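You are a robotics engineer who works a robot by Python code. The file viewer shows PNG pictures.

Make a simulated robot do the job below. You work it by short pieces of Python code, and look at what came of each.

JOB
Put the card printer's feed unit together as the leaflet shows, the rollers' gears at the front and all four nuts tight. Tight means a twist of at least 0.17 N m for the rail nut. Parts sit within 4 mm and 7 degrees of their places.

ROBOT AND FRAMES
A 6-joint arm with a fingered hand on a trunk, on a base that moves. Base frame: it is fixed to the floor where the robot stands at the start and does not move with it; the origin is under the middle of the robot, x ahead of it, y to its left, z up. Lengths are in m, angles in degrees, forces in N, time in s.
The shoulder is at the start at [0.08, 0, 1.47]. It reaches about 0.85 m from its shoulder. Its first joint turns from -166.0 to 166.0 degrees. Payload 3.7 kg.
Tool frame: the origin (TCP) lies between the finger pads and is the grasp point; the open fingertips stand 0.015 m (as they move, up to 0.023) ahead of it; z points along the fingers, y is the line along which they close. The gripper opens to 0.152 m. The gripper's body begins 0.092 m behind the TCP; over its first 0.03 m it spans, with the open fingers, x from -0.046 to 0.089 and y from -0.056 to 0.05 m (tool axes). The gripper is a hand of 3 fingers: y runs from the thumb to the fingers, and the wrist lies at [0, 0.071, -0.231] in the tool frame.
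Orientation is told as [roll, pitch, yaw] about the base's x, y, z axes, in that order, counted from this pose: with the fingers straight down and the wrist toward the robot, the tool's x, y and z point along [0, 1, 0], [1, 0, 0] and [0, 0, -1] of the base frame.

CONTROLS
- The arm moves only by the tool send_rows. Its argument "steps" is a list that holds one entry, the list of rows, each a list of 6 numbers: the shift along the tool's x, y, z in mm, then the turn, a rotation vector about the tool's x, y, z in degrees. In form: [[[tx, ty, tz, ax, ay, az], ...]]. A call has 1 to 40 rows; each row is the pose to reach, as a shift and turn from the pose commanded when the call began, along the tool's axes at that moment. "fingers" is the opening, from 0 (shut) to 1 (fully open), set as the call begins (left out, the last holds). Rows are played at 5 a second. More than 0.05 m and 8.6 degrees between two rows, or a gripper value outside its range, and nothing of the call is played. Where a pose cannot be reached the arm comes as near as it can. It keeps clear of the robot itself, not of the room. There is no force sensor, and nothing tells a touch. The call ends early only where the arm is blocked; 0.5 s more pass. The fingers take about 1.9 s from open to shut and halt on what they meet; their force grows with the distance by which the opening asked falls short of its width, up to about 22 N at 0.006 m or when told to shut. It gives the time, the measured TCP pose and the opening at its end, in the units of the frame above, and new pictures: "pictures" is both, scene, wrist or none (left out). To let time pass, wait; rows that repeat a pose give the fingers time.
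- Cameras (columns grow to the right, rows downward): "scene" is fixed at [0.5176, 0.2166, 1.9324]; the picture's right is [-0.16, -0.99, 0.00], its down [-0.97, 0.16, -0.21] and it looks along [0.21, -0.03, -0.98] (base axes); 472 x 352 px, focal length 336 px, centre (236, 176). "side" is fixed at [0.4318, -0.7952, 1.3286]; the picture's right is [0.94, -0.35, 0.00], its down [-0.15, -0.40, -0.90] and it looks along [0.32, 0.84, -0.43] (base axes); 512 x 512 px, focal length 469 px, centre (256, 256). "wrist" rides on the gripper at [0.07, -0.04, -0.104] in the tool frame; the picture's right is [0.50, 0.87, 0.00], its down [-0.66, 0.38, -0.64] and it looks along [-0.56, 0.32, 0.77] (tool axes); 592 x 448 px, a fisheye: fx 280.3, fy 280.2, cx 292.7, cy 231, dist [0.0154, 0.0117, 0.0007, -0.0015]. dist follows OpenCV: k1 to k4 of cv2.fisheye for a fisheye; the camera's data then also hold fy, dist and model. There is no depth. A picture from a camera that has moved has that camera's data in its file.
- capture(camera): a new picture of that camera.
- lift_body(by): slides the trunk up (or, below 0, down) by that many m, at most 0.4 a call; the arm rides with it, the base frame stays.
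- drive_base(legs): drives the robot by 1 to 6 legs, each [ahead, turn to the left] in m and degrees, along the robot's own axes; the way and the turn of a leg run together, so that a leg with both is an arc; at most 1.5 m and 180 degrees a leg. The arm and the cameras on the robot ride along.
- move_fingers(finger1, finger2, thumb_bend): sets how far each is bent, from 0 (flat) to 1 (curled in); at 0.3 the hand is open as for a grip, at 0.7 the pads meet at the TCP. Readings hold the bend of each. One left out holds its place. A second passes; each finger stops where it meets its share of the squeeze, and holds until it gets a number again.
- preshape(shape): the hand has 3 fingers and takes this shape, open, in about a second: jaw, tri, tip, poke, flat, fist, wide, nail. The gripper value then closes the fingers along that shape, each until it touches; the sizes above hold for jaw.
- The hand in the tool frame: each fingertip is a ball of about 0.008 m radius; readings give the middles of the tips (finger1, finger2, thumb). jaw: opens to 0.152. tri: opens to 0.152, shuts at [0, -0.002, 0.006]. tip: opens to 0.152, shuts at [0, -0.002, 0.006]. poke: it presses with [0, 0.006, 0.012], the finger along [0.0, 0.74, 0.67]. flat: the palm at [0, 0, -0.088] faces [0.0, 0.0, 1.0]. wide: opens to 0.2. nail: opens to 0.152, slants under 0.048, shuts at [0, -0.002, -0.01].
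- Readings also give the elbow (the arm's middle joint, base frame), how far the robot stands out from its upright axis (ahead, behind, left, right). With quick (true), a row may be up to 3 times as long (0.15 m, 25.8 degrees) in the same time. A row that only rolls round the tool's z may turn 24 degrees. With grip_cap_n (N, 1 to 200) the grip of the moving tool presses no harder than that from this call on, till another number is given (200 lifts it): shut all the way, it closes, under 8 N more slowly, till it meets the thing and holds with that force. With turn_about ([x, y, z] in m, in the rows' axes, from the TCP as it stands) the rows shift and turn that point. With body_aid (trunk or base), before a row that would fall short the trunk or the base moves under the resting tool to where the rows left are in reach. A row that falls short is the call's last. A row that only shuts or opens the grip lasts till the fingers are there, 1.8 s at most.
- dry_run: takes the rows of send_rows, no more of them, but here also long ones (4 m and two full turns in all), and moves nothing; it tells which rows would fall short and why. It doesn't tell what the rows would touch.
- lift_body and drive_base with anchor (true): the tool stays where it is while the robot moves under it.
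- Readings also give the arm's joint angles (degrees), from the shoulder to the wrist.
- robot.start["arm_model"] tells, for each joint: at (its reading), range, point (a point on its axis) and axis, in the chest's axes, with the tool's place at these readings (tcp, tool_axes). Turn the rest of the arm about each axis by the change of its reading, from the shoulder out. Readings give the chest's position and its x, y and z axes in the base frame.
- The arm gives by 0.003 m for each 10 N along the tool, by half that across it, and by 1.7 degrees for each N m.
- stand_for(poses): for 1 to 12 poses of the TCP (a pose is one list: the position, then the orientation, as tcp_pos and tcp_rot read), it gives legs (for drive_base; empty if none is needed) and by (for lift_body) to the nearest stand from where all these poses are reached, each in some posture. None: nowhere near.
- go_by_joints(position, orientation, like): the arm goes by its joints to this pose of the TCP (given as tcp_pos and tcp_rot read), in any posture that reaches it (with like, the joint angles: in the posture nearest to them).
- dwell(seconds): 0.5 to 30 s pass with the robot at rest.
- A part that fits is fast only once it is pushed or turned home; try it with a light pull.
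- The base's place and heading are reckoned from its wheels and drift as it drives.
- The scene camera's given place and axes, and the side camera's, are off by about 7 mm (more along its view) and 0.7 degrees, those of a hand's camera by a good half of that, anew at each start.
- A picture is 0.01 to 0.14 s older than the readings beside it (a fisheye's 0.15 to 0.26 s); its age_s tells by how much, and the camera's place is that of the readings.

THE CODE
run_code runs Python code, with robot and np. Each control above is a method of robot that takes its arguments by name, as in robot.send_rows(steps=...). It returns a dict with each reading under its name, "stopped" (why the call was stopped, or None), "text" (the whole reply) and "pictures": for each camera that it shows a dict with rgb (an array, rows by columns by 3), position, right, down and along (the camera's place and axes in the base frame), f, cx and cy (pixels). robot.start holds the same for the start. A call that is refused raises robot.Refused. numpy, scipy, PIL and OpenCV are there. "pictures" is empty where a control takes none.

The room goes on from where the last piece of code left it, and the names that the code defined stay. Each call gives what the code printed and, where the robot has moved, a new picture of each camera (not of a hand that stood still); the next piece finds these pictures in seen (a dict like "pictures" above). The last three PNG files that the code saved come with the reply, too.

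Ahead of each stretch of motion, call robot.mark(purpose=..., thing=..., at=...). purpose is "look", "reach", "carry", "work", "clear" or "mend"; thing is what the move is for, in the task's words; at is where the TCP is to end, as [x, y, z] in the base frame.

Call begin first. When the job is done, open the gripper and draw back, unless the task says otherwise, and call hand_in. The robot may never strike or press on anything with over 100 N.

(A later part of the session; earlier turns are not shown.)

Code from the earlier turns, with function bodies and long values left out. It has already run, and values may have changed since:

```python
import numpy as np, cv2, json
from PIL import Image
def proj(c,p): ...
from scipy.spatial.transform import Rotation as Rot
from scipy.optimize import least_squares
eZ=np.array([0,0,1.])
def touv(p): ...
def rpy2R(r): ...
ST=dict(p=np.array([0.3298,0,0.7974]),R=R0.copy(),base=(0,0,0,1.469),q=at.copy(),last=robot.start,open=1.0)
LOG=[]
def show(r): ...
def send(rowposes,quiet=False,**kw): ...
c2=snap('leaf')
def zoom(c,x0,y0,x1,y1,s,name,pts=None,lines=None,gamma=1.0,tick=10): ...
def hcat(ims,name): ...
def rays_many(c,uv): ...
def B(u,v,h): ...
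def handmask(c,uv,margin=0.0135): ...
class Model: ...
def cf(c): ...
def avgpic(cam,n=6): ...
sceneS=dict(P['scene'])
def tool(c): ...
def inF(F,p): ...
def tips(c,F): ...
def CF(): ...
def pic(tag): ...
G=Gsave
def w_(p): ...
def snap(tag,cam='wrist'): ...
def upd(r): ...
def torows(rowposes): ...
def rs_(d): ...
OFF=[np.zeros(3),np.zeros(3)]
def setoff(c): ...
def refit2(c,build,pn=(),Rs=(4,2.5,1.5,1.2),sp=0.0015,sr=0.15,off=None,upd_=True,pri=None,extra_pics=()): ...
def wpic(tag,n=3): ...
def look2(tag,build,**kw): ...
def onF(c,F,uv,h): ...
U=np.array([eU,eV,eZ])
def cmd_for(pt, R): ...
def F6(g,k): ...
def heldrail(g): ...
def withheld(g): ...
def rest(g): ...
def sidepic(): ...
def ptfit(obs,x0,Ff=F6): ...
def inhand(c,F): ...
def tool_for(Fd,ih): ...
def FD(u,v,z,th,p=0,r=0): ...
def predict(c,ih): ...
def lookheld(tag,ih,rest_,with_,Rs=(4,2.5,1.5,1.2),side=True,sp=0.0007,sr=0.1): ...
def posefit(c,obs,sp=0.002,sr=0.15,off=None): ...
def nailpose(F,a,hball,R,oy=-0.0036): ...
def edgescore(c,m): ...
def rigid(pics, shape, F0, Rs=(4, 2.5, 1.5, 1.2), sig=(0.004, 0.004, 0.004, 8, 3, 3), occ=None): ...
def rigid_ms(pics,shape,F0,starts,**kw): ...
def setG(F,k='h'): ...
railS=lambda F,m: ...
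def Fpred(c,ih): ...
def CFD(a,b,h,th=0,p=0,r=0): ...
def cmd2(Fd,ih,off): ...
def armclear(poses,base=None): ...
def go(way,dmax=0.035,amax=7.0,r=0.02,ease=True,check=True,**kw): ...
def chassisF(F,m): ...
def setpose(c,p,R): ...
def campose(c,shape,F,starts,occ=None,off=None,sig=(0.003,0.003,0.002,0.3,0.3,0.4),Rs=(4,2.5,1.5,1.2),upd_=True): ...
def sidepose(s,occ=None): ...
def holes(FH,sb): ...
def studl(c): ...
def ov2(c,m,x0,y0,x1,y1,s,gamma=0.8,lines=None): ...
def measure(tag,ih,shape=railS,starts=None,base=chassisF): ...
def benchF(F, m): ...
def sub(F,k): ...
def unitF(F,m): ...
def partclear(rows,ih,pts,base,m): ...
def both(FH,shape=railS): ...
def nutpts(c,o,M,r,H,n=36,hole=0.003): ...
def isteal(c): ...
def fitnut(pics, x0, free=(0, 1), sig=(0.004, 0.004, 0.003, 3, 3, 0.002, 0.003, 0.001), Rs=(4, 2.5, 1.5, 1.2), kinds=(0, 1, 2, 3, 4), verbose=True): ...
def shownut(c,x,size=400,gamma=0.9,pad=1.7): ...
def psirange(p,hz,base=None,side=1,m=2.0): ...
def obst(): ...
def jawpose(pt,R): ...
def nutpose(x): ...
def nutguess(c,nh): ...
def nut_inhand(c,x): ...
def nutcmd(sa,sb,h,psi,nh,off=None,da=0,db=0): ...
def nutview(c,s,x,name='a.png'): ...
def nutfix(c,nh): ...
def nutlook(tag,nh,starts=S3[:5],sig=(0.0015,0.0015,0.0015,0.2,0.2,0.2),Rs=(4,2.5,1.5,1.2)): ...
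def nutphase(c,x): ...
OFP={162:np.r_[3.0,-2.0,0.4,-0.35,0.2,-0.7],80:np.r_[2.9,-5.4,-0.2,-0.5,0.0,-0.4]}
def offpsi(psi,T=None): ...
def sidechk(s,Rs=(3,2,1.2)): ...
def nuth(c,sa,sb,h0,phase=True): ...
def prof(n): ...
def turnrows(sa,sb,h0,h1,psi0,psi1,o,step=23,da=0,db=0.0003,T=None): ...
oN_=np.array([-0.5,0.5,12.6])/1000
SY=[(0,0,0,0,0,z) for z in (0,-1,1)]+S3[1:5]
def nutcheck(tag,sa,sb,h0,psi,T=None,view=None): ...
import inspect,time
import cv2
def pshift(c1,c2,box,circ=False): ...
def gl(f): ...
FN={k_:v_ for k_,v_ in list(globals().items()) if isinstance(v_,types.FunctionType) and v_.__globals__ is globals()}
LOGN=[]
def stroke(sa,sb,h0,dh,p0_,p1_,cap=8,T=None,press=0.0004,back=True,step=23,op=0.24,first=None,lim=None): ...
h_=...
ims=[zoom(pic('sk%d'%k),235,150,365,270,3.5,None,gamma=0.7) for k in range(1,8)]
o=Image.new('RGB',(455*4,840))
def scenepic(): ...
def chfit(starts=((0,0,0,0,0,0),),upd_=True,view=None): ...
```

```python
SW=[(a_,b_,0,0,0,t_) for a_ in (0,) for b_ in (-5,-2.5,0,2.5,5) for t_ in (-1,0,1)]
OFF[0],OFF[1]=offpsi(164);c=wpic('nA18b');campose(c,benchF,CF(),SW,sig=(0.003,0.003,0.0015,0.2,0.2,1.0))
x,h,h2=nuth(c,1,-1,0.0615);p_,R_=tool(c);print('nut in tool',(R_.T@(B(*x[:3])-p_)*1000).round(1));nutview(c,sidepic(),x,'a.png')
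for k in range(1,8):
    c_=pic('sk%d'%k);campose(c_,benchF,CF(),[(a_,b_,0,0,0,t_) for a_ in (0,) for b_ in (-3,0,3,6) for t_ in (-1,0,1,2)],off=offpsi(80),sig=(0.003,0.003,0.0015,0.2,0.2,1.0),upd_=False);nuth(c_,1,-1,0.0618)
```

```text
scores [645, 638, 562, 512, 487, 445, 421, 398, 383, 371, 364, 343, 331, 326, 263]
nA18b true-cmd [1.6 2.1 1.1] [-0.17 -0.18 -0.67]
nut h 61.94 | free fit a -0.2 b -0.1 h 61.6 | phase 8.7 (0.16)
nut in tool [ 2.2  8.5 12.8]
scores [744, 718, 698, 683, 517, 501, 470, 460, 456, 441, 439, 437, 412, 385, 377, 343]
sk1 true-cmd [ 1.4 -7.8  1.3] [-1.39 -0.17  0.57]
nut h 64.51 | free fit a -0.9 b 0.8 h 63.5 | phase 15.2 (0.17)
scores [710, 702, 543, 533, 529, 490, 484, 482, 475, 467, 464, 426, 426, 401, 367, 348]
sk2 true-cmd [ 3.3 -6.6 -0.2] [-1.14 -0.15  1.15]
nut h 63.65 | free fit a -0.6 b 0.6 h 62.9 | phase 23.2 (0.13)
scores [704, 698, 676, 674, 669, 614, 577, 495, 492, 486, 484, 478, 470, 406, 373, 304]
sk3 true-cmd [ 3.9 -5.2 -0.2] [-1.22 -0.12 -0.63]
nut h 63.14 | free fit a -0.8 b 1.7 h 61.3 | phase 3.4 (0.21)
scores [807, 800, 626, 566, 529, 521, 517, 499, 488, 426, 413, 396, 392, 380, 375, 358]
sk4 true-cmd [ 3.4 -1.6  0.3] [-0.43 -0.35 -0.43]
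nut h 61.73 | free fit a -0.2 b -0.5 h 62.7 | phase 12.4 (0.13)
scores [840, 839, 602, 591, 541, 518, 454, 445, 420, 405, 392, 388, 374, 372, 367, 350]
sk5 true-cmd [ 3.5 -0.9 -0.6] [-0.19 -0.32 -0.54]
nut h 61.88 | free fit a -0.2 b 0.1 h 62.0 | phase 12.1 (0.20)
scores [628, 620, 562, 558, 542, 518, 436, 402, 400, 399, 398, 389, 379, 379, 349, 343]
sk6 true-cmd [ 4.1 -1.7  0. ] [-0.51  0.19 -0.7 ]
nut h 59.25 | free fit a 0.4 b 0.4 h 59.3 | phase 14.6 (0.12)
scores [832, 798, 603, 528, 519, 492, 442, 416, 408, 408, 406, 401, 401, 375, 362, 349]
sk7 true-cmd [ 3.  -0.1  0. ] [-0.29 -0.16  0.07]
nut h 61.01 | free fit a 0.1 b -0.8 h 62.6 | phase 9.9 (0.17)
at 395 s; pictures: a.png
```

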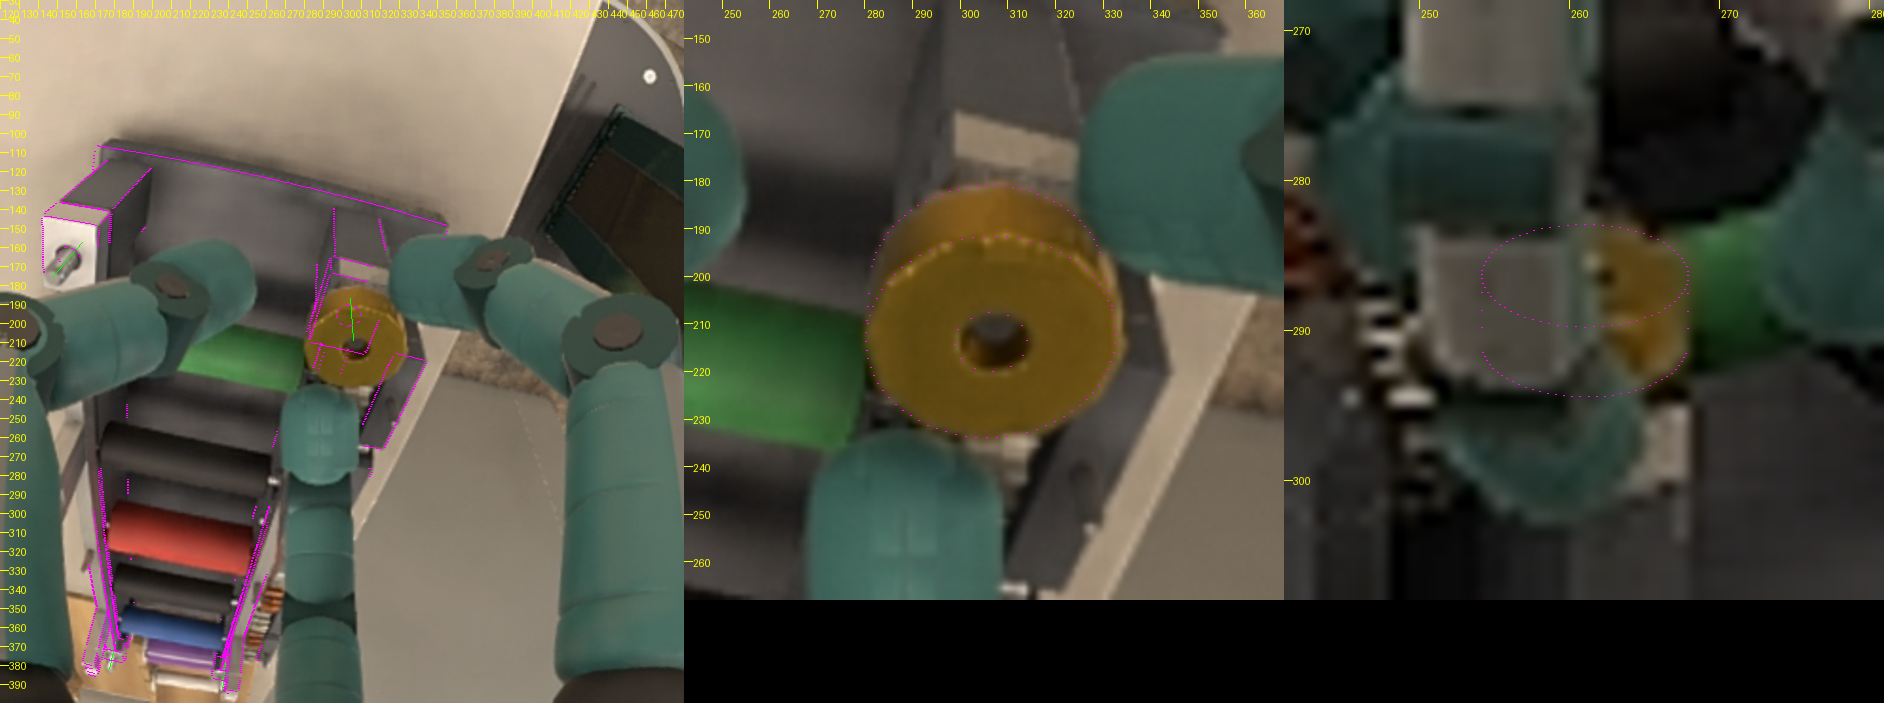

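```python
print([n for n in FN if 'ray' in n or 'proj' in n])
dOFF=np.r_[U@OFF[0]*1000,np.degrees(U@OFF[1])]-np.r_[U@offpsi(164)[0]*1000,np.degrees(U@offpsi(164)[1])];print(dOFF,OFP)
T_={k_:np.array(v_)+np.r_[dOFF[:2],0.5*dOFF[2],0,0,0] for k_,v_ in OFP.items()}
robot.mark(purpose="work",thing="rail nut (front right), tighten",at=[float(v) for v in CF()(0.145,-G['bw'],0.074)])
rows_=turnrows(1,-1,0.0618,0.0618,164,164.01,oN_,T=T_,db=0)[-1:]
print((ST['R'].T@(rows_[0][0]-ST['p'])*1000).round(1))
r=send(rows_)
c=wpic('nA_cen');campose(c,benchF,CF(),SY,sig=(0.002,0.002,0.0015,0.2,0.2,0.7));x,h,h2=nuth(c,1,-1,0.0615);p_,R_=tool(c);print('nut in tool',(R_.T@(B(*x[:3])-p_)*1000).round(1))
```

```text
['ray', 'proj', 'rays_many']
[-1.3531  4.0741  0.671   0.1758 -0.3811  0.0321] {162: array([ 3.  , -2.  ,  0.4 , -0.35,  0.2 , -0.7 ]), 80: array([ 2.9, -5.4, -0.2, -0.5,  0. , -0.4])}
[ 2.9  7.9 -0.4]
t 396.3 stop None err [ 1.7  3.6 -0.9] rot 0.35 open 0.0369 bend [0.61, 0.6, 0.6] q [-8.2, -16.9, 0.0, 118.7, -11.1, -63.2, -163.0] hz 1.4734
scores [726, 572, 516, 481, 471, 440, 374]
nA_cen true-cmd [ 0.7 -0.7 -1.9] [-0.53  0.16 -0.36]
nut h 61.51 | free fit a 0.8 b 0.7 h 62.4 | phase 7.2 (0.10)
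nut in tool [ 0.2 -3.4  9.3]
at 396 s; pictures: scene, wrist, side
```

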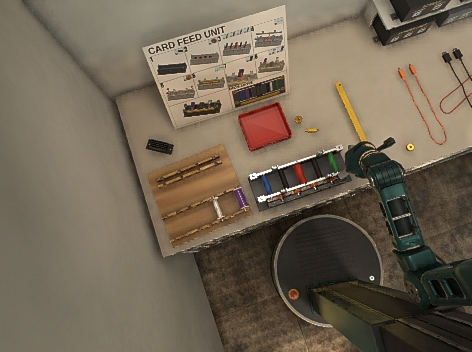

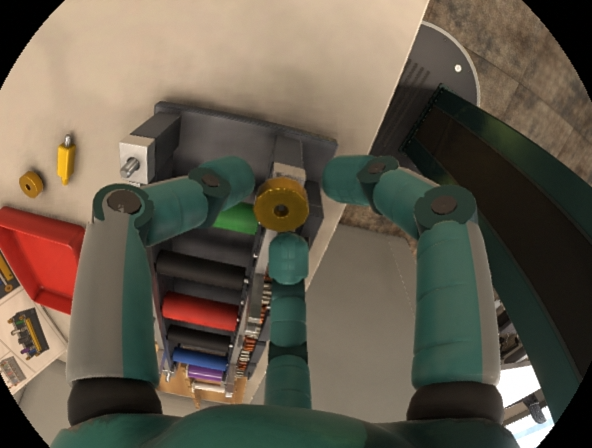

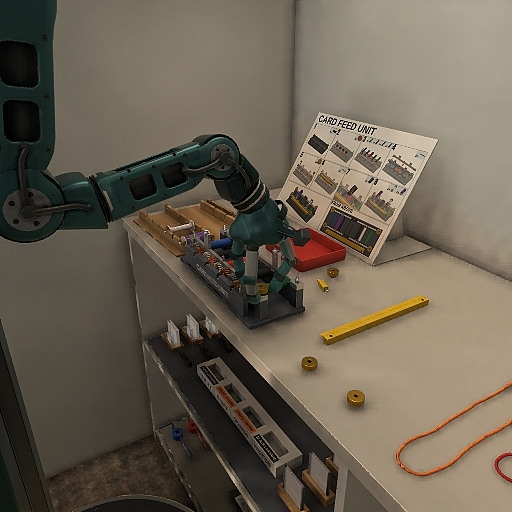

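```python
c=wpic('nA_cen2');campose(c,benchF,CF(),SY,sig=(0.002,0.002,0.0015,0.2,0.2,0.7));x,h,h2=nuth(c,1,-1,0.0615);p_,R_=tool(c);print('nut in tool',(R_.T@(B(*x[:3])-p_)*1000).round(1));print(c['read'])
def camdelta(c1,c2,verbose=True):
    # motion of the hand between two wrist pictures from the still room (bench, floor, walls), not the chassis
    g1,g2=[cv2.cvtColor(k_['rgb'],cv2.COLOR_RGB2GRAY) for k_ in (c1,c2)]
    m=np.ones(g1.shape,np.uint8);yy,xx=np.mgrid[:448,:592];m[np.hypot(xx-293,yy-231)>300]=0;m[390:]=0
    P1=cv2.goodFeaturesToTrack(g1,900,0.004,5,mask=m).reshape(-1,2)
    P1=P1[~handmask(c1,P1+.5,0.02)&~handmask(c2,P1+.5,0.02)]
    P2,st,er=cv2.calcOpticalFlowPyrLK(g1,g2,P1,None,winSize=(13,13),maxLevel=2);P3,st2,_=cv2.calcOpticalFlowPyrLK(g2,g1,P2,None,winSize=(13,13),maxLevel=2)
    ok=(st.ravel()>0)&(np.linalg.norm(P3-P1,axis=1)<0.2);P1,P2=P1[ok]+.5,P2[ok]+.5
    cc_=cf(c1);D=rays_many(cc_,P1);o=np.array(cc_['position']);t=(B(0,0,G['bz'])[2]-o[2])/np.minimum(D[:,2],-1e-3);X=o+D*t[:,None];uvb=np.array([touv(q_) for q_ in X])
    onb=(uvb[:,1]>-0.10)&(uvb[:,1]<0.4)&(t<0.9);t=np.where(onb,t,np.where(uvb[:,1]>0.4,0.5,np.minimum(1.0/np.maximum(-D[:,2],0.3),1.5)));X=o+D*t[:,None]
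    X3=o+D*((B(0,0,0.04)[2]-o[2])/np.minimum(D[:,2],-1e-3))[:,None];l1=np.array([inF(CF(),q_) for q_ in X]);l2=np.array([inF(CF(),q_) for q_ in X3])
    ch=((abs(l1[:,0])<0.19)&(abs(l1[:,1])<0.09))|((abs(l2[:,0])<0.19)&(abs(l2[:,1])<0.09));X,P1,P2=X[~ch],P1[~ch],P2[~ch]
    p_,R_=tool(c1);base=proj(cc_,X)
    def res(y):
        Xm=p_+(X-p_-y[:3]*1e-3)@Rot.from_rotvec(np.radians(y[3:])).as_matrix();return np.r_[((proj(cc_,Xm)-base)-(P2-P1)).ravel(),y[:3]*0.05]
    s_=least_squares(res,np.zeros(6),loss='cauchy',f_scale=0.2);y=s_.x
    if verbose: print('hand moved',(U@y[:3]).round(2),'turn',(U@y[3:]).round(3),len(X),'res',np.median(abs(s_.fun)).round(2))
    return y
camdelta(pic('nA_cen'),pic('nA_cen2'));camdelta(pic('nA18'),pic('nA18b'));camdelta(pic('nA5'),pic('nA_pull'));camdelta(pic('nA5'),pic('nA11'));camdelta(pic('nA5'),pic('nA18b'))
for k in range(2,8): camdelta(pic('sk1'),pic('sk%d'%k))
```

```text
scores [716, 716, 715, 713, 701, 657, 645]
nA_cen2 true-cmd [ 0.7 -0.7 -2.6] [-0.36  0.31 -0.28]
nut h 60.82 | free fit a 0.9 b 0.8 h 61.8 | phase 7.1 (0.10)
nut in tool [ 0.3 -3.4  9.2]
{'stopped': None, 'text': 'taken', 'taken': ''}
hand moved [0.05 0.01 0.03] turn [0.001 0.001 0.004] 246 res 0.05
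hand moved [-0.    0.01 -0.01] turn [-0.001  0.002  0.001] 202 res 0.01
hand moved [ 0.31 -0.18  1.29] turn [-0.196 -0.225  0.229] 220 res 0.11
hand moved [ 0.32  0.58 -1.27] turn [-0.008 -0.219  0.18 ] 219 res 0.1
hand moved [-0.73  4.63 -1.76] turn [ 0.04  -0.386  1.066] 201 res 0.1
hand moved [ 2.12 -1.51 -0.37] turn [-0.066 -0.155  0.06 ] 233 res 0.15
hand moved [ 2.43 -1.02 -0.16] turn [-0.253 -0.368 -1.975] 224 res 0.16
hand moved [ 1.22  4.06 -0.83] turn [ 0.122 -0.383 -1.63 ] 227 res 0.09
hand moved [ 1.53  3.95 -1.44] turn [ 0.424 -0.546 -2.011] 217 res 0.12
hand moved [ 1.94  4.42 -1.2 ] turn [ 0.438 -0.545 -1.826] 214 res 0.2
hand moved [ 0.79  4.75 -1.47] turn [ 0.172 -0.26  -1.365] 210 res 0.19
at 396 s; pictures: none, as the robot has not moved
```

```python
r=robot.dwell(seconds=0.5);upd(r);show(r);print(r['text'])
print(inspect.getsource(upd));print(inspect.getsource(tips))
c=wpic('nA_cen3');campose(c,benchF,CF(),SY,sig=(0.002,0.002,0.0015,0.2,0.2,0.7));p_,R_=tool(c)
for t in r['fingertips']: print((inF(CF(),p_+R_@np.array(t))*1000).round(1))
s=sidepic();zoom(s,235,255,305,325,12,'a.png',gamma=0.7,pts=proj(cf(s),np.array([p_+R_@np.array(t) for t in r['fingertips']])))
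for L in LOG[-22:]: print(L)
```

```text
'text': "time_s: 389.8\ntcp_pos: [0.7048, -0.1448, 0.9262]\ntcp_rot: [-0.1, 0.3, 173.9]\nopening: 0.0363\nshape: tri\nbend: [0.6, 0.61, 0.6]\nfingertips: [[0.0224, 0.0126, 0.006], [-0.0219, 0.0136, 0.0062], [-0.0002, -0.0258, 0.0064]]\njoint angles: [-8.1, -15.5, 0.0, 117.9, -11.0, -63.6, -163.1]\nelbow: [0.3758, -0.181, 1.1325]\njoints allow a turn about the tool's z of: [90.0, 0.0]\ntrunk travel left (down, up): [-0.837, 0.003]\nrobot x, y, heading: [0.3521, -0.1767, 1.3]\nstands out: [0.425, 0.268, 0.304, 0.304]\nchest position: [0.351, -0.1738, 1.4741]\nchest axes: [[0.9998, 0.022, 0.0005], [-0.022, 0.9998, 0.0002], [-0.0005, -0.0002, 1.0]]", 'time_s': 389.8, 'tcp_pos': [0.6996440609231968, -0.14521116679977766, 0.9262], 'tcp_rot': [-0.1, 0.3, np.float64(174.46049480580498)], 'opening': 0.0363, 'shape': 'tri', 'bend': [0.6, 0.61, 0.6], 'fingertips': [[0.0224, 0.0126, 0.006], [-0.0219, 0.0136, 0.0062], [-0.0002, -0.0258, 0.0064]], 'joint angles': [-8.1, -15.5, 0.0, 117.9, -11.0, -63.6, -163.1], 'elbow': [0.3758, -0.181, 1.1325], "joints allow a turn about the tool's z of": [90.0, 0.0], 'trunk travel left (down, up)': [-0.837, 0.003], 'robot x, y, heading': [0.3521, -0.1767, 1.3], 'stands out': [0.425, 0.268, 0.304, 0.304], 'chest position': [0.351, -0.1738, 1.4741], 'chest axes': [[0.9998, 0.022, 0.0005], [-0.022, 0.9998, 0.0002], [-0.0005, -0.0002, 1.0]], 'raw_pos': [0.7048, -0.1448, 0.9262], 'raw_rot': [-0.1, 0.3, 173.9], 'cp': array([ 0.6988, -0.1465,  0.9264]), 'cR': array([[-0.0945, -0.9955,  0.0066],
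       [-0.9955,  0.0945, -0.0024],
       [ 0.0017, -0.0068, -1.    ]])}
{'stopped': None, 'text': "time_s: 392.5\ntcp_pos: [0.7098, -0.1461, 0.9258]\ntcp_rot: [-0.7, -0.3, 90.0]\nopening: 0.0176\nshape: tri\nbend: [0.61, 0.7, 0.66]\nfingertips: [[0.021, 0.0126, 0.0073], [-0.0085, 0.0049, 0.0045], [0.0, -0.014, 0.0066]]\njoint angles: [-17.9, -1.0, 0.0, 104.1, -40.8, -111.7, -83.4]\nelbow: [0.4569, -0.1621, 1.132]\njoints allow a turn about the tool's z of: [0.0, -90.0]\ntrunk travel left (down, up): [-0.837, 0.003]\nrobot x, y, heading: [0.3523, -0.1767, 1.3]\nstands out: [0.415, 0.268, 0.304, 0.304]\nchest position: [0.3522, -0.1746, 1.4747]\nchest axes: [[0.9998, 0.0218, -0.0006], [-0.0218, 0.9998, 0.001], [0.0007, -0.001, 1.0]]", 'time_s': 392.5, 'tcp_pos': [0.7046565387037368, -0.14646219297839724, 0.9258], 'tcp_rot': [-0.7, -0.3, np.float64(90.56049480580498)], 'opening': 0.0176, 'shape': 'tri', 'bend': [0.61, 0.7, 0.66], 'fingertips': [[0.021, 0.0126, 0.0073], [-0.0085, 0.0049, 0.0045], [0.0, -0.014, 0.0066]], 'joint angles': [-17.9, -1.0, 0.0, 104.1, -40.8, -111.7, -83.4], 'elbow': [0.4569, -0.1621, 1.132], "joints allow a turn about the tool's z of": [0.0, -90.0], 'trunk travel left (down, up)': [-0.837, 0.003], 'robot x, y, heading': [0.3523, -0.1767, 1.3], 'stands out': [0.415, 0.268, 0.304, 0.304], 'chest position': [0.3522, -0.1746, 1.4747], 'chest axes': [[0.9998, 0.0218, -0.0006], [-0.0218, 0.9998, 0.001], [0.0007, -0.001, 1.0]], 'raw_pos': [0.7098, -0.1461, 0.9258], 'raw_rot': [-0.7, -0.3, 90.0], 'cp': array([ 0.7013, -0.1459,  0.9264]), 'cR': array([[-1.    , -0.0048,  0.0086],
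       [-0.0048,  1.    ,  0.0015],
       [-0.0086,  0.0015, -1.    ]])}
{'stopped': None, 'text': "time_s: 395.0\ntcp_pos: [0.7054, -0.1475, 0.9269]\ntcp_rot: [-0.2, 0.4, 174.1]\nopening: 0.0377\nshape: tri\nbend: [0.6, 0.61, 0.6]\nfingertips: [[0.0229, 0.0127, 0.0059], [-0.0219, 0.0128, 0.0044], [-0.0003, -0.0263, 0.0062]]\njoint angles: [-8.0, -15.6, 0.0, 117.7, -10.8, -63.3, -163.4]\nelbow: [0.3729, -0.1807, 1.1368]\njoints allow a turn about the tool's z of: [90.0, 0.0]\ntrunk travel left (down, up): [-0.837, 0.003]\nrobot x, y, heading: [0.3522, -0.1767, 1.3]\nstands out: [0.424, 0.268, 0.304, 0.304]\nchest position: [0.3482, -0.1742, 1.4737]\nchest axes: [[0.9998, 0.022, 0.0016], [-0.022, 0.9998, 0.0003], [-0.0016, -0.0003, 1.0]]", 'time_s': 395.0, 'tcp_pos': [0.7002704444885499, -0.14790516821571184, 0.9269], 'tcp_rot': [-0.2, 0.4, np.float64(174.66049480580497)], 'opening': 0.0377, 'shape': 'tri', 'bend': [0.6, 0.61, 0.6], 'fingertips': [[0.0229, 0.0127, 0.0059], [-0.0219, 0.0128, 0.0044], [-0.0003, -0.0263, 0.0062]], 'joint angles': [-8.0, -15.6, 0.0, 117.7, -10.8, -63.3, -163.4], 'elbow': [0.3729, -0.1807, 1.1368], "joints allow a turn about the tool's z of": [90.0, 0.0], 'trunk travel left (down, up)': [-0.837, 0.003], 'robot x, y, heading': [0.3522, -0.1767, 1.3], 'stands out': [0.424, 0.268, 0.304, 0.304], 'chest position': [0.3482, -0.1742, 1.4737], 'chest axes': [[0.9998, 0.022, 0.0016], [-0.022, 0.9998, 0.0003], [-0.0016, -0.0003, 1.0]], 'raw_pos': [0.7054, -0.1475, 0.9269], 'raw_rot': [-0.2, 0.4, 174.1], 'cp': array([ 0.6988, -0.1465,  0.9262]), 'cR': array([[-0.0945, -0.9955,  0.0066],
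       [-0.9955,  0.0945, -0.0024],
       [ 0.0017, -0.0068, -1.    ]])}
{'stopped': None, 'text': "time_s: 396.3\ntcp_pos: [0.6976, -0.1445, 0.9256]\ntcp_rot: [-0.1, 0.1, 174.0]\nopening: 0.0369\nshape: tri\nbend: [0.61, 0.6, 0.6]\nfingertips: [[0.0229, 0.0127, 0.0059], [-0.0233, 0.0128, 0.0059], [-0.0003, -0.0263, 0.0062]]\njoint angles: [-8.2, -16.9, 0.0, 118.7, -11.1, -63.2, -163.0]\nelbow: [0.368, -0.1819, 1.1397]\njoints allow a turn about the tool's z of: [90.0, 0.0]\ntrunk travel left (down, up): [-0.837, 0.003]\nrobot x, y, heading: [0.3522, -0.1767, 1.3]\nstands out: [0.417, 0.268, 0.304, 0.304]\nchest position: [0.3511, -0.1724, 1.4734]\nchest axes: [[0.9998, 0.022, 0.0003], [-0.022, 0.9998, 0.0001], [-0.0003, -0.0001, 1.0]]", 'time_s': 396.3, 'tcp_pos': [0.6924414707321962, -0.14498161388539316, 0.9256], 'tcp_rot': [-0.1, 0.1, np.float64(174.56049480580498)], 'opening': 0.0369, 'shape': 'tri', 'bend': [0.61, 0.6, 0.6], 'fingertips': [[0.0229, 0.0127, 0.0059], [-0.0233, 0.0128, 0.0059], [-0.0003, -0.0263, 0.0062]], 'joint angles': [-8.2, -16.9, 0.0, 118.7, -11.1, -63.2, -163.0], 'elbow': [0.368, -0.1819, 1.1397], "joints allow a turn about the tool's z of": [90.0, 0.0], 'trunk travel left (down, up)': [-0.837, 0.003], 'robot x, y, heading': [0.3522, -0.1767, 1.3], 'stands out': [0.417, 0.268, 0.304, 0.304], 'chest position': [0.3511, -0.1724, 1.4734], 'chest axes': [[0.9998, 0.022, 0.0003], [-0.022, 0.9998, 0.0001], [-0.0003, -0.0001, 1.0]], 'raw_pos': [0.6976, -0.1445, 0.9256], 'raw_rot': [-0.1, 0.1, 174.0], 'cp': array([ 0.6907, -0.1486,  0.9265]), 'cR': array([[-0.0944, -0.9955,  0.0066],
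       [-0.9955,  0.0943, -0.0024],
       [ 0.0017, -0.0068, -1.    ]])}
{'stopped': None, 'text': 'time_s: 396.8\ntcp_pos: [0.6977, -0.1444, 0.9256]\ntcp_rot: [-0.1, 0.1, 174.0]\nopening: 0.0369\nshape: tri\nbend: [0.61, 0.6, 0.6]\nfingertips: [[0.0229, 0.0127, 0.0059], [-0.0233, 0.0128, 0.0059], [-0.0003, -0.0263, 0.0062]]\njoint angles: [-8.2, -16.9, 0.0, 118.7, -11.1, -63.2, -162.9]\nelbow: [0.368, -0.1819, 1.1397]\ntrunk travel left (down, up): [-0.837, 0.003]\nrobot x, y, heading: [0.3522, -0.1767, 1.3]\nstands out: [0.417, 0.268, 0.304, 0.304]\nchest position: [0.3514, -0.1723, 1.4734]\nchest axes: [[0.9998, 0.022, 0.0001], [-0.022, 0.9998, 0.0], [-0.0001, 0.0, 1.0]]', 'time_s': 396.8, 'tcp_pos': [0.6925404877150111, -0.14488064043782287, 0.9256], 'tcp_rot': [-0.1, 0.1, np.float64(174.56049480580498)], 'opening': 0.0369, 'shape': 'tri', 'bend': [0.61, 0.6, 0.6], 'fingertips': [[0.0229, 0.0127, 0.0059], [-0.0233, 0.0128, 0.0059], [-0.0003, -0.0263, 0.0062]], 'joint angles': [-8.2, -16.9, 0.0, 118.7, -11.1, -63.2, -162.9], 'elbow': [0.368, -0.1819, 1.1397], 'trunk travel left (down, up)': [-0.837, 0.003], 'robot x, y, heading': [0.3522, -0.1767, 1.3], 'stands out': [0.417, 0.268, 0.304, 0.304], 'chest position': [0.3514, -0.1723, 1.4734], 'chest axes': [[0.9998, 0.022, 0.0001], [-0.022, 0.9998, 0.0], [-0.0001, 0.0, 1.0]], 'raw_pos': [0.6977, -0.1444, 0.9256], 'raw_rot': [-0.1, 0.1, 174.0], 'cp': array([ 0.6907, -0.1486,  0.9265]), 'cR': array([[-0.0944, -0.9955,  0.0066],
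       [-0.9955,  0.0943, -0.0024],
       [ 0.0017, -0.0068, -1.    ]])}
at 397 s; pictures: scene, wrist, side, a.png
```

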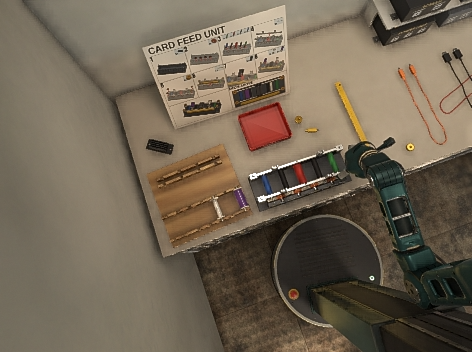

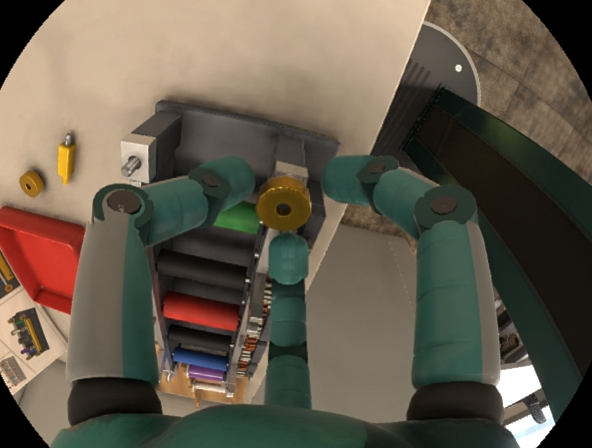

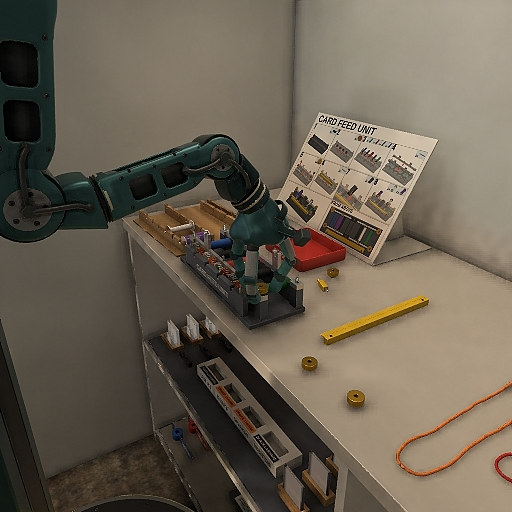

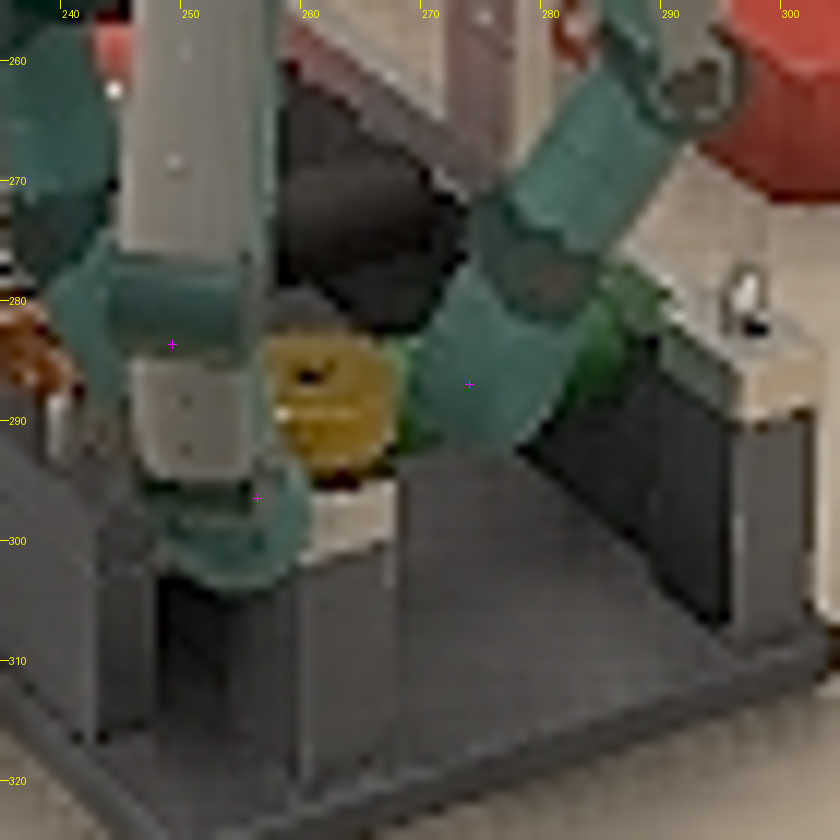

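```python
c=wpic('nA_cen4');campose(c,benchF,CF(),SY,sig=(0.002,0.002,0.0015,0.2,0.2,0.7));p_,R_=tool(c);x,h,h2=nuth(c,1,-1,0.0615);print('nut in tool',(R_.T@(CF()(0.145,-G['bw'],h)-p_)*1000).round(1))
for t in ST['last']['fingertips']: print((inF(CF(),p_+R_@np.array(t))*1000).round(1))
for L in LOG[-34:]: print(L['time_s'],((np.array(L['tcp_pos'])-L['cp'])*1000).round(1),'cz %.1f'%((L['cp'][2]-CF().o[2])*1e3),L['chest position'],L['robot x, y, heading'],[t[2] for t in L['fingertips']],round(L['tcp_rot'][2]))
```

```text
scores [749, 749, 744, 728, 725, 683, 677]
nA_cen4 true-cmd [-0.2 -0.1 -2.3] [-0.35  0.18 -0.37]
nut h 61.12 | free fit a -0.5 b 0.7 h 60.5 | phase 9.2 (0.08)
nut in tool [ 0.7 -2.1 10.2]
[162.8 -58.1  65.4]
[118.1 -46.5  65.4]
[150.2 -14.5  65.1]
317.4 [ 1.7  0.9 -0. ] cz 76.1 [0.3517, -0.173, 1.4747] [0.3522, -0.1767, 1.3] [0.0065, 0.0061, 0.0062] 174
319.9 [ 0.2 -2.4  0.6] cz 76.1 [0.3517, -0.1735, 1.4747] [0.3522, -0.1767, 1.3] [0.0064, 0.0059, 0.0058] 90
322.4 [1.  0.9 0.8] cz 75.9 [0.3518, -0.173, 1.4747] [0.3522, -0.1767, 1.3] [0.0059, 0.0059, 0.0058] 173
324.6 [-1.5 -0.7 -1.4] cz 75.9 [0.3518, -0.1734, 1.4728] [0.3522, -0.1767, 1.3] [0.0054, 0.0062, 0.0069] 90
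327.1 [1.  1.8 1.1] cz 75.7 [0.3529, -0.1727, 1.4739] [0.3522, -0.1767, 1.3] [0.0062, 0.005, 0.006] 174
329.0 [ 0.1  0.4 -2.7] cz 78.7 [0.353, -0.1725, 1.4739] [0.3522, -0.1767, 1.3] [0.0053, 0.0053, 0.0061] 173
330.7 [-0.6 -0.9  0. ] cz 75.6 [0.3498, -0.1732, 1.4738] [0.3522, -0.1767, 1.3] [0.0063, 0.0053, 0.0058] 90
333.2 [ 1.3 -0.1 -0.1] cz 75.5 [0.3515, -0.1714, 1.4729] [0.3522, -0.1767, 1.3] [0.0066, 0.0059, 0.0072] 174
335.7 [-1.  -2.2 -0.9] cz 75.5 [0.3523, -0.1739, 1.4741] [0.3522, -0.1767, 1.3] [0.0073, 0.0058, 0.0069] 90
338.1 [1.8 1.1 1.1] cz 75.3 [0.3522, -0.1734, 1.4741] [0.3522, -0.1767, 1.3] [0.0064, 0.0065, 0.0068] 175
341.0 [ 0.4  0.  -0.7] cz 75.3 [0.3513, -0.1721, 1.4738] [0.3522, -0.1767, 1.3] [0.0065, 0.0053, 0.0051] 90
343.6 [ 0.9 -0.1 -1.7] cz 75.1 [0.3524, -0.1735, 1.4743] [0.3522, -0.1767, 1.3] [0.0061, 0.0067, 0.0063] 174
346.0 [-2.8 -0.6  1. ] cz 75.2 [0.3509, -0.1731, 1.4739] [0.3522, -0.1767, 1.3] [0.0071, 0.006, 0.0065] 90
348.4 [ 1.1 -0.   1.5] cz 75.0 [0.3517, -0.1722, 1.474] [0.3522, -0.1767, 1.3] [0.0056, 0.0063, 0.0054] 175
351.0 [-1.  -0.7  0.5] cz 75.0 [0.3495, -0.1733, 1.4737] [0.3522, -0.1767, 1.3] [0.0045, 0.0053, 0.0051] 90
353.4 [ 1.6  1.3 -0.6] cz 74.8 [0.3506, -0.173, 1.473] [0.3522, -0.1767, 1.3] [0.0063, 0.0055, 0.006] 175
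355.8 [-0.8 -0.4 -0. ] cz 74.9 [0.3501, -0.1733, 1.473] [0.3522, -0.1767, 1.3] [0.0072, 0.0067, 0.0057] 90
358.3 [ 1.5 -0.3 -0.8] cz 74.7 [0.3508, -0.1729, 1.473] [0.3522, -0.1767, 1.3] [0.0063, 0.0061, 0.0061] 175
360.5 [ 0.1 -0.6  0.6] cz 74.6 [0.3503, -0.1729, 1.473] [0.3522, -0.1767, 1.3] [0.0059, 0.0061, 0.006] 90
363.0 [ 0.3 -1.1  0.6] cz 74.4 [0.3485, -0.1743, 1.4739] [0.3521, -0.1767, 1.3] [0.0054, 0.0061, 0.0066] 175
365.6 [-0.4 -3.4 -0.9] cz 74.4 [0.3509, -0.1738, 1.4738] [0.3522, -0.1767, 1.2] [0.0059, 0.0053, 0.006] 90
368.2 [0.9 1.2 0.8] cz 74.2 [0.3503, -0.1732, 1.4753] [0.3521, -0.1767, 1.3] [0.0064, 0.0063, 0.0062] 175
370.9 [-0.9 -1.7 -0.3] cz 74.3 [0.3509, -0.174, 1.4739] [0.3522, -0.1767, 1.2] [0.0063, 0.0049, 0.0057] 90
373.4 [0.  0.3 1.2] cz 74.1 [0.3491, -0.1732, 1.4736] [0.3521, -0.1767, 1.3] [0.0069, 0.0063, 0.005] 174
376.1 [ 3.8 -0.2  0.1] cz 74.1 [0.3534, -0.1745, 1.4741] [0.3523, -0.1767, 1.3] [0.0072, 0.0042, 0.0065] 90
378.6 [1.4 0.4 1.5] cz 73.9 [0.3499, -0.1737, 1.4738] [0.3522, -0.1767, 1.3] [0.0057, 0.0056, 0.0058] 174
381.5 [ 4.1 -2.2 -0.3] cz 73.9 [0.355, -0.1734, 1.4735] [0.3523, -0.1767, 1.2] [0.0059, 0.0042, 0.0061] 90
384.2 [ 1.7  0.8 -0.4] cz 73.7 [0.3502, -0.1736, 1.4728] [0.3521, -0.1767, 1.3] [0.0063, 0.0052, 0.0057] 175
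387.1 [ 4.1 -0.2 -0.4] cz 73.7 [0.3536, -0.1732, 1.4734] [0.3523, -0.1767, 1.3] [0.006, 0.0039, 0.0056] 90
389.8 [ 0.8  1.3 -0.2] cz 73.5 [0.351, -0.1738, 1.4741] [0.3521, -0.1767, 1.3] [0.006, 0.0062, 0.0064] 174
392.5 [ 3.4 -0.5 -0.6] cz 73.5 [0.3522, -0.1746, 1.4747] [0.3523, -0.1767, 1.3] [0.0073, 0.0045, 0.0066] 91
395.0 [ 1.4 -1.4  0.7] cz 73.3 [0.3482, -0.1742, 1.4737] [0.3522, -0.1767, 1.3] [0.0059, 0.0044, 0.0062] 175
396.3 [ 1.7  3.6 -0.9] cz 73.7 [0.3511, -0.1724, 1.4734] [0.3522, -0.1767, 1.3] [0.0059, 0.0059, 0.0062] 175
396.8 [ 1.8  3.7 -0.9] cz 73.7 [0.3514, -0.1723, 1.4734] [0.3522, -0.1767, 1.3] [0.0059, 0.0059, 0.0062] 175
at 397 s; pictures: none, as the robot has not moved
```

```python
robot.mark(purpose="work",thing="rail nut (front right), tighten",at=[float(v) for v in CF()(0.145,-G['bw'],0.074)])
T_={k_:np.array(v_,float) for k_,v_ in OFP.items()}
o164=np.r_[U@OFF[0]*1000,np.degrees(U@OFF[1])];d_=o164-T_[162];d_[:2]*=0.7;d_[2]*=0.9;d_[3:]=0
T_={k_:v_+d_ for k_,v_ in T_.items()}
first=turnrows(1,-1,0.0615,0.0615,164,164.01,oN_,T=T_,db=0)[-1];print((ST['R'].T@(first[0]-ST['p'])*1000).round(1))
r=send([first,first,first]+turnrows(1,-1,0.0615,0.0615,164,136,oN_,T=T_,db=0,step=8),fingers=0,grip_cap_n=22);print(r['fingertips'])
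time.sleep(0.3)
c1=wpic('nA_tight');campose(c1,benchF,CF(),SW,off=offpsi(136,T_),sig=(0.003,0.003,0.0015,0.2,0.2,1.0));x,h,h2=nuth(c1,1,-1,0.0615);nutview(c1,sidepic(),x,'a.png')
```

```text
[ 0.1 -2.9 -2.5]
t 398.9 stop None err [-2.7  1.4 -1.5] rot 1.21 open 0.0195 bend [0.72, 0.68, 0.62] q [-15.3, -13.2, 0.0, 116.3, -30.1, -77.5, -129.9] hz 1.4738
[[0.0058, 0.0036, 0.0019], [-0.0104, 0.0054, 0.0058], [0.0001, -0.0261, 0.0075]]
scores [364, 361, 348, 336, 330, 330, 327, 323, 315, 309, 307, 304, 295, 291, 272]
nA_tight true-cmd [ 0.3  1.2 -3.9] [-0.51  0.2   0.59]
nut h 60.04 | free fit a 0.4 b 0.2 h 60.5 | phase 2.9 (0.11)
at 399 s; pictures: scene, wrist, side, a.png
```

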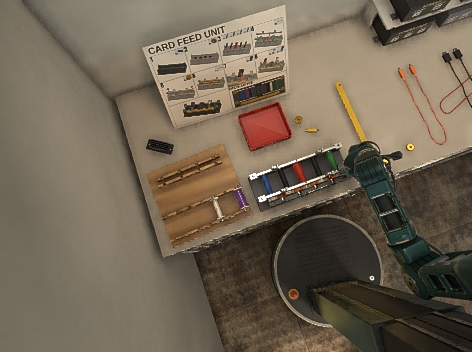

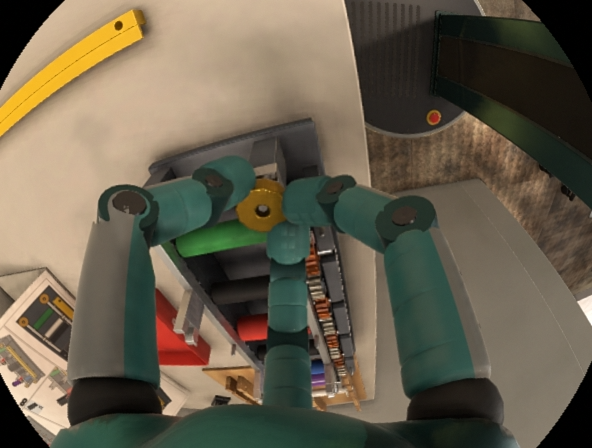

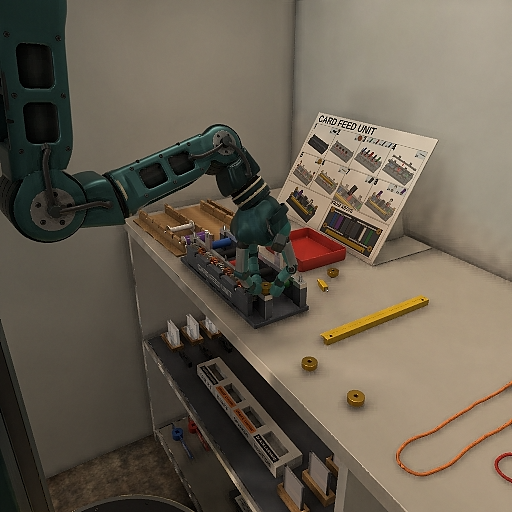

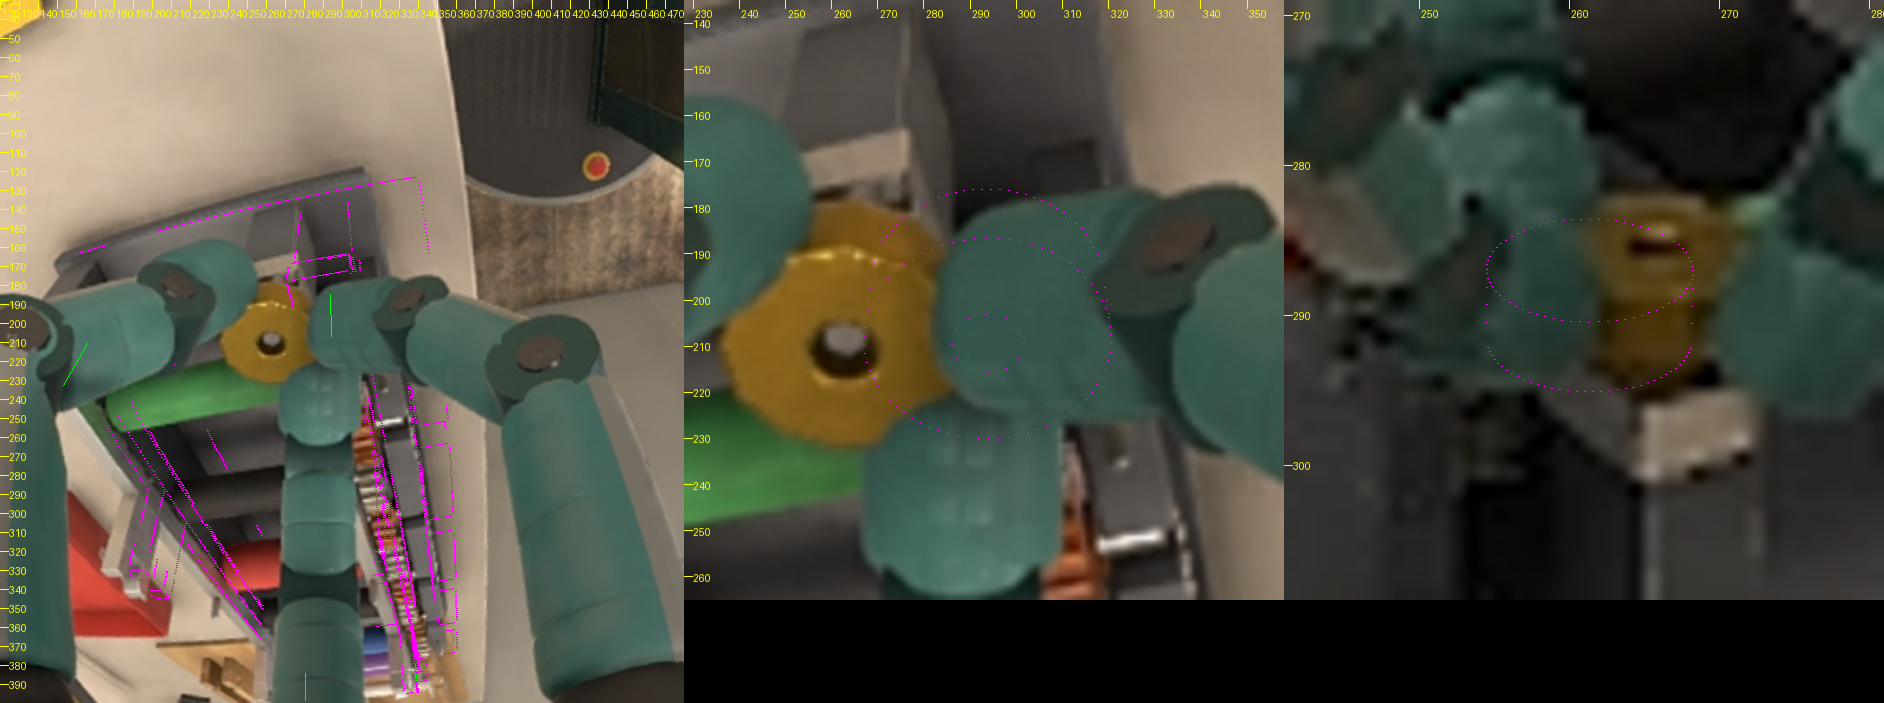

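```python
print(ST['last']['tcp_rot'],np.degrees(U@Rot.from_matrix(rpy2R(ST['last']['tcp_rot'])@ST['R'].T).as_rotvec()).round(2))
c1=wpic('nA_tight1')
r=send([(ST['p']+eZ*0.0015,ST['R'])],fingers=0.33);print(np.degrees(U@Rot.from_matrix(rpy2R(r['tcp_rot'])@ST['R'].T).as_rotvec()).round(2))
time.sleep(0.8)
c2=wpic('nA_tight2');camdelta(pic('nA_tight'),c1);camdelta(c1,c2)
Fb=chfit([(a_,b_,0,0,0,t_) for a_ in (0,3) for b_,t_ in ((0,0),(4,1.5),(6,1),(2,2.5))],view='b.png')
campose(c2,benchF,CF(),SW,off=offpsi(136),sig=(0.003,0.003,0.0015,0.2,0.2,1.0));x,h,h2=nuth(c2,1,-1,0.0615);nutview(c2,sidepic(),x,'a.png')
campose(c1,benchF,CF(),SW,off=offpsi(136),sig=(0.003,0.003,0.0015,0.2,0.2,1.0),upd_=False);nuth(c1,1,-1,0.0615);
```

```text
[0.2, -0.7, np.float64(146.860494805805)] [-1.05  0.47  0.38]
t 399.8 stop None err [-0.9  3.  -1.1] rot 0.63 open 0.0222 bend [0.7, 0.66, 0.61] q [-15.6, -13.1, 0.0, 116.5, -30.5, -77.7, -129.4] hz 1.4742
[-0.54  0.27  0.18]
hand moved [ 0.06 -0.03 -0.08] turn [0.004 0.011 0.021] 287 res 0.17
Traceback (most recent call last):
  File "code195", line 5, in <module>
    c2=wpic('nA_tight2');camdelta(pic('nA_tight'),c1);camdelta(c1,c2)
                                                      ~~~~~~~~^^^^^^^
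  File "code191", line 15, in camdelta
    p_,R_=tool(c1);base=proj(cc_,X)
          ~~~~^^^^
  File "code26", line 15, in tool
    def tool(c): return toolpose(c,c['d'])
                                   ~^^^^^
KeyError: 'd'
at 400 s; pictures: scene, wrist, side
```

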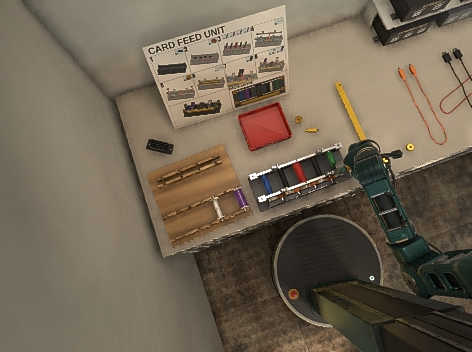

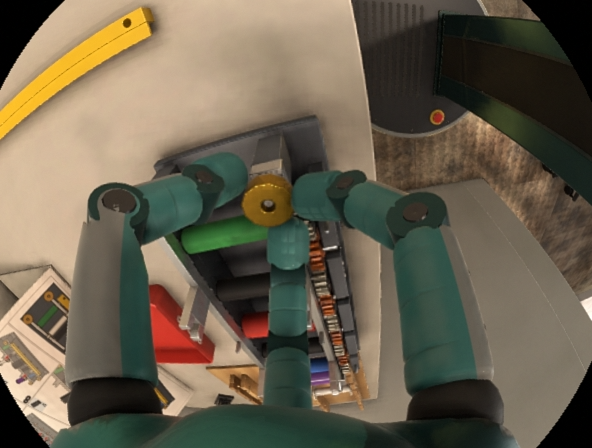

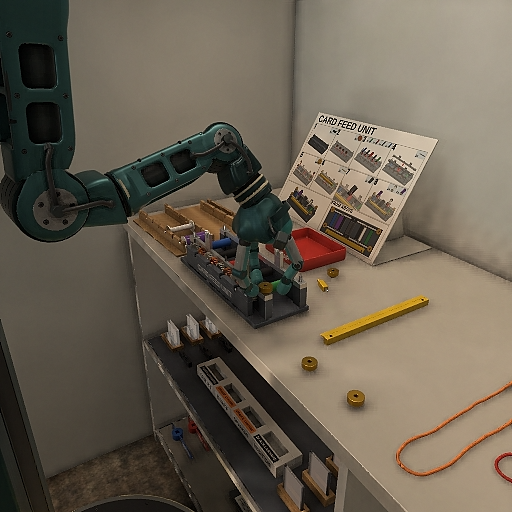

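```python
r=robot.dwell(seconds=0.8);upd(r);show(r);print(r['fingertips'],np.degrees(U@Rot.from_matrix(rpy2R(r['tcp_rot'])@ST['R'].T).as_rotvec()).round(2))
c2=wpic('nA_tight3')
Fb=chfit([(a_,b_,0,0,0,t_) for a_ in (0,3) for b_,t_ in ((0,0),(4,1.5),(6,1),(2,2.5))],view='b.png')
campose(c2,benchF,CF(),SW,off=offpsi(136),sig=(0.003,0.003,0.0015,0.2,0.2,1.0));x,h,h2=nuth(c2,1,-1,0.0615);nutview(c2,sidepic(),x,'a.png')
campose(c1,benchF,CF(),SW,off=offpsi(136),sig=(0.003,0.003,0.0015,0.2,0.2,1.0),upd_=False);nuth(c1,1,-1,0.0615);camdelta(c1,c2);
```

```text
t 400.9 stop None err [1.7 1.  0.2] rot 0.49 open 0.0502 bend [0.56, 0.57, 0.57] q [-15.4, -12.9, 0.0, 116.6, -30.5, -77.6, -129.5] hz 1.4732
[[0.0298, 0.0164, 0.0061], [-0.0283, 0.0163, 0.0058], [-0.0005, -0.034, 0.0069]] [-0.33  0.35  0.08]
scores [859, 859, 858, 858, 857, 857, 666, 650]
chassis u 0.88 v 1.22 th 0.62
scores [710, 705, 683, 681, 667, 659, 597, 505, 447, 406, 368, 328, 326, 322, 309]
nA_tight3 true-cmd [ 1.5 -0.8  0.7] [-0.68 -0.09 -0.65]
nut h 62.05 | free fit a 1.1 b -0.3 h 63.5 | phase 11.0 (0.17)
scores [658, 655, 649, 647, 645, 620, 321, 319, 310, 307, 303, 299, 297, 296, 294]
nA_tight1 true-cmd [ 0.8 -5.2 -1. ] [-1.22 -0.03  0.1 ]
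nut h 62.07 | free fit a 0.6 b -0.0 h 63.0 | phase 11.3 (0.19)
hand moved [0.68 6.3  3.38] turn [ 0.647 -0.129 -0.379] 235 res 0.11
at 401 s; pictures: scene, wrist, side, b.png, a.png
```

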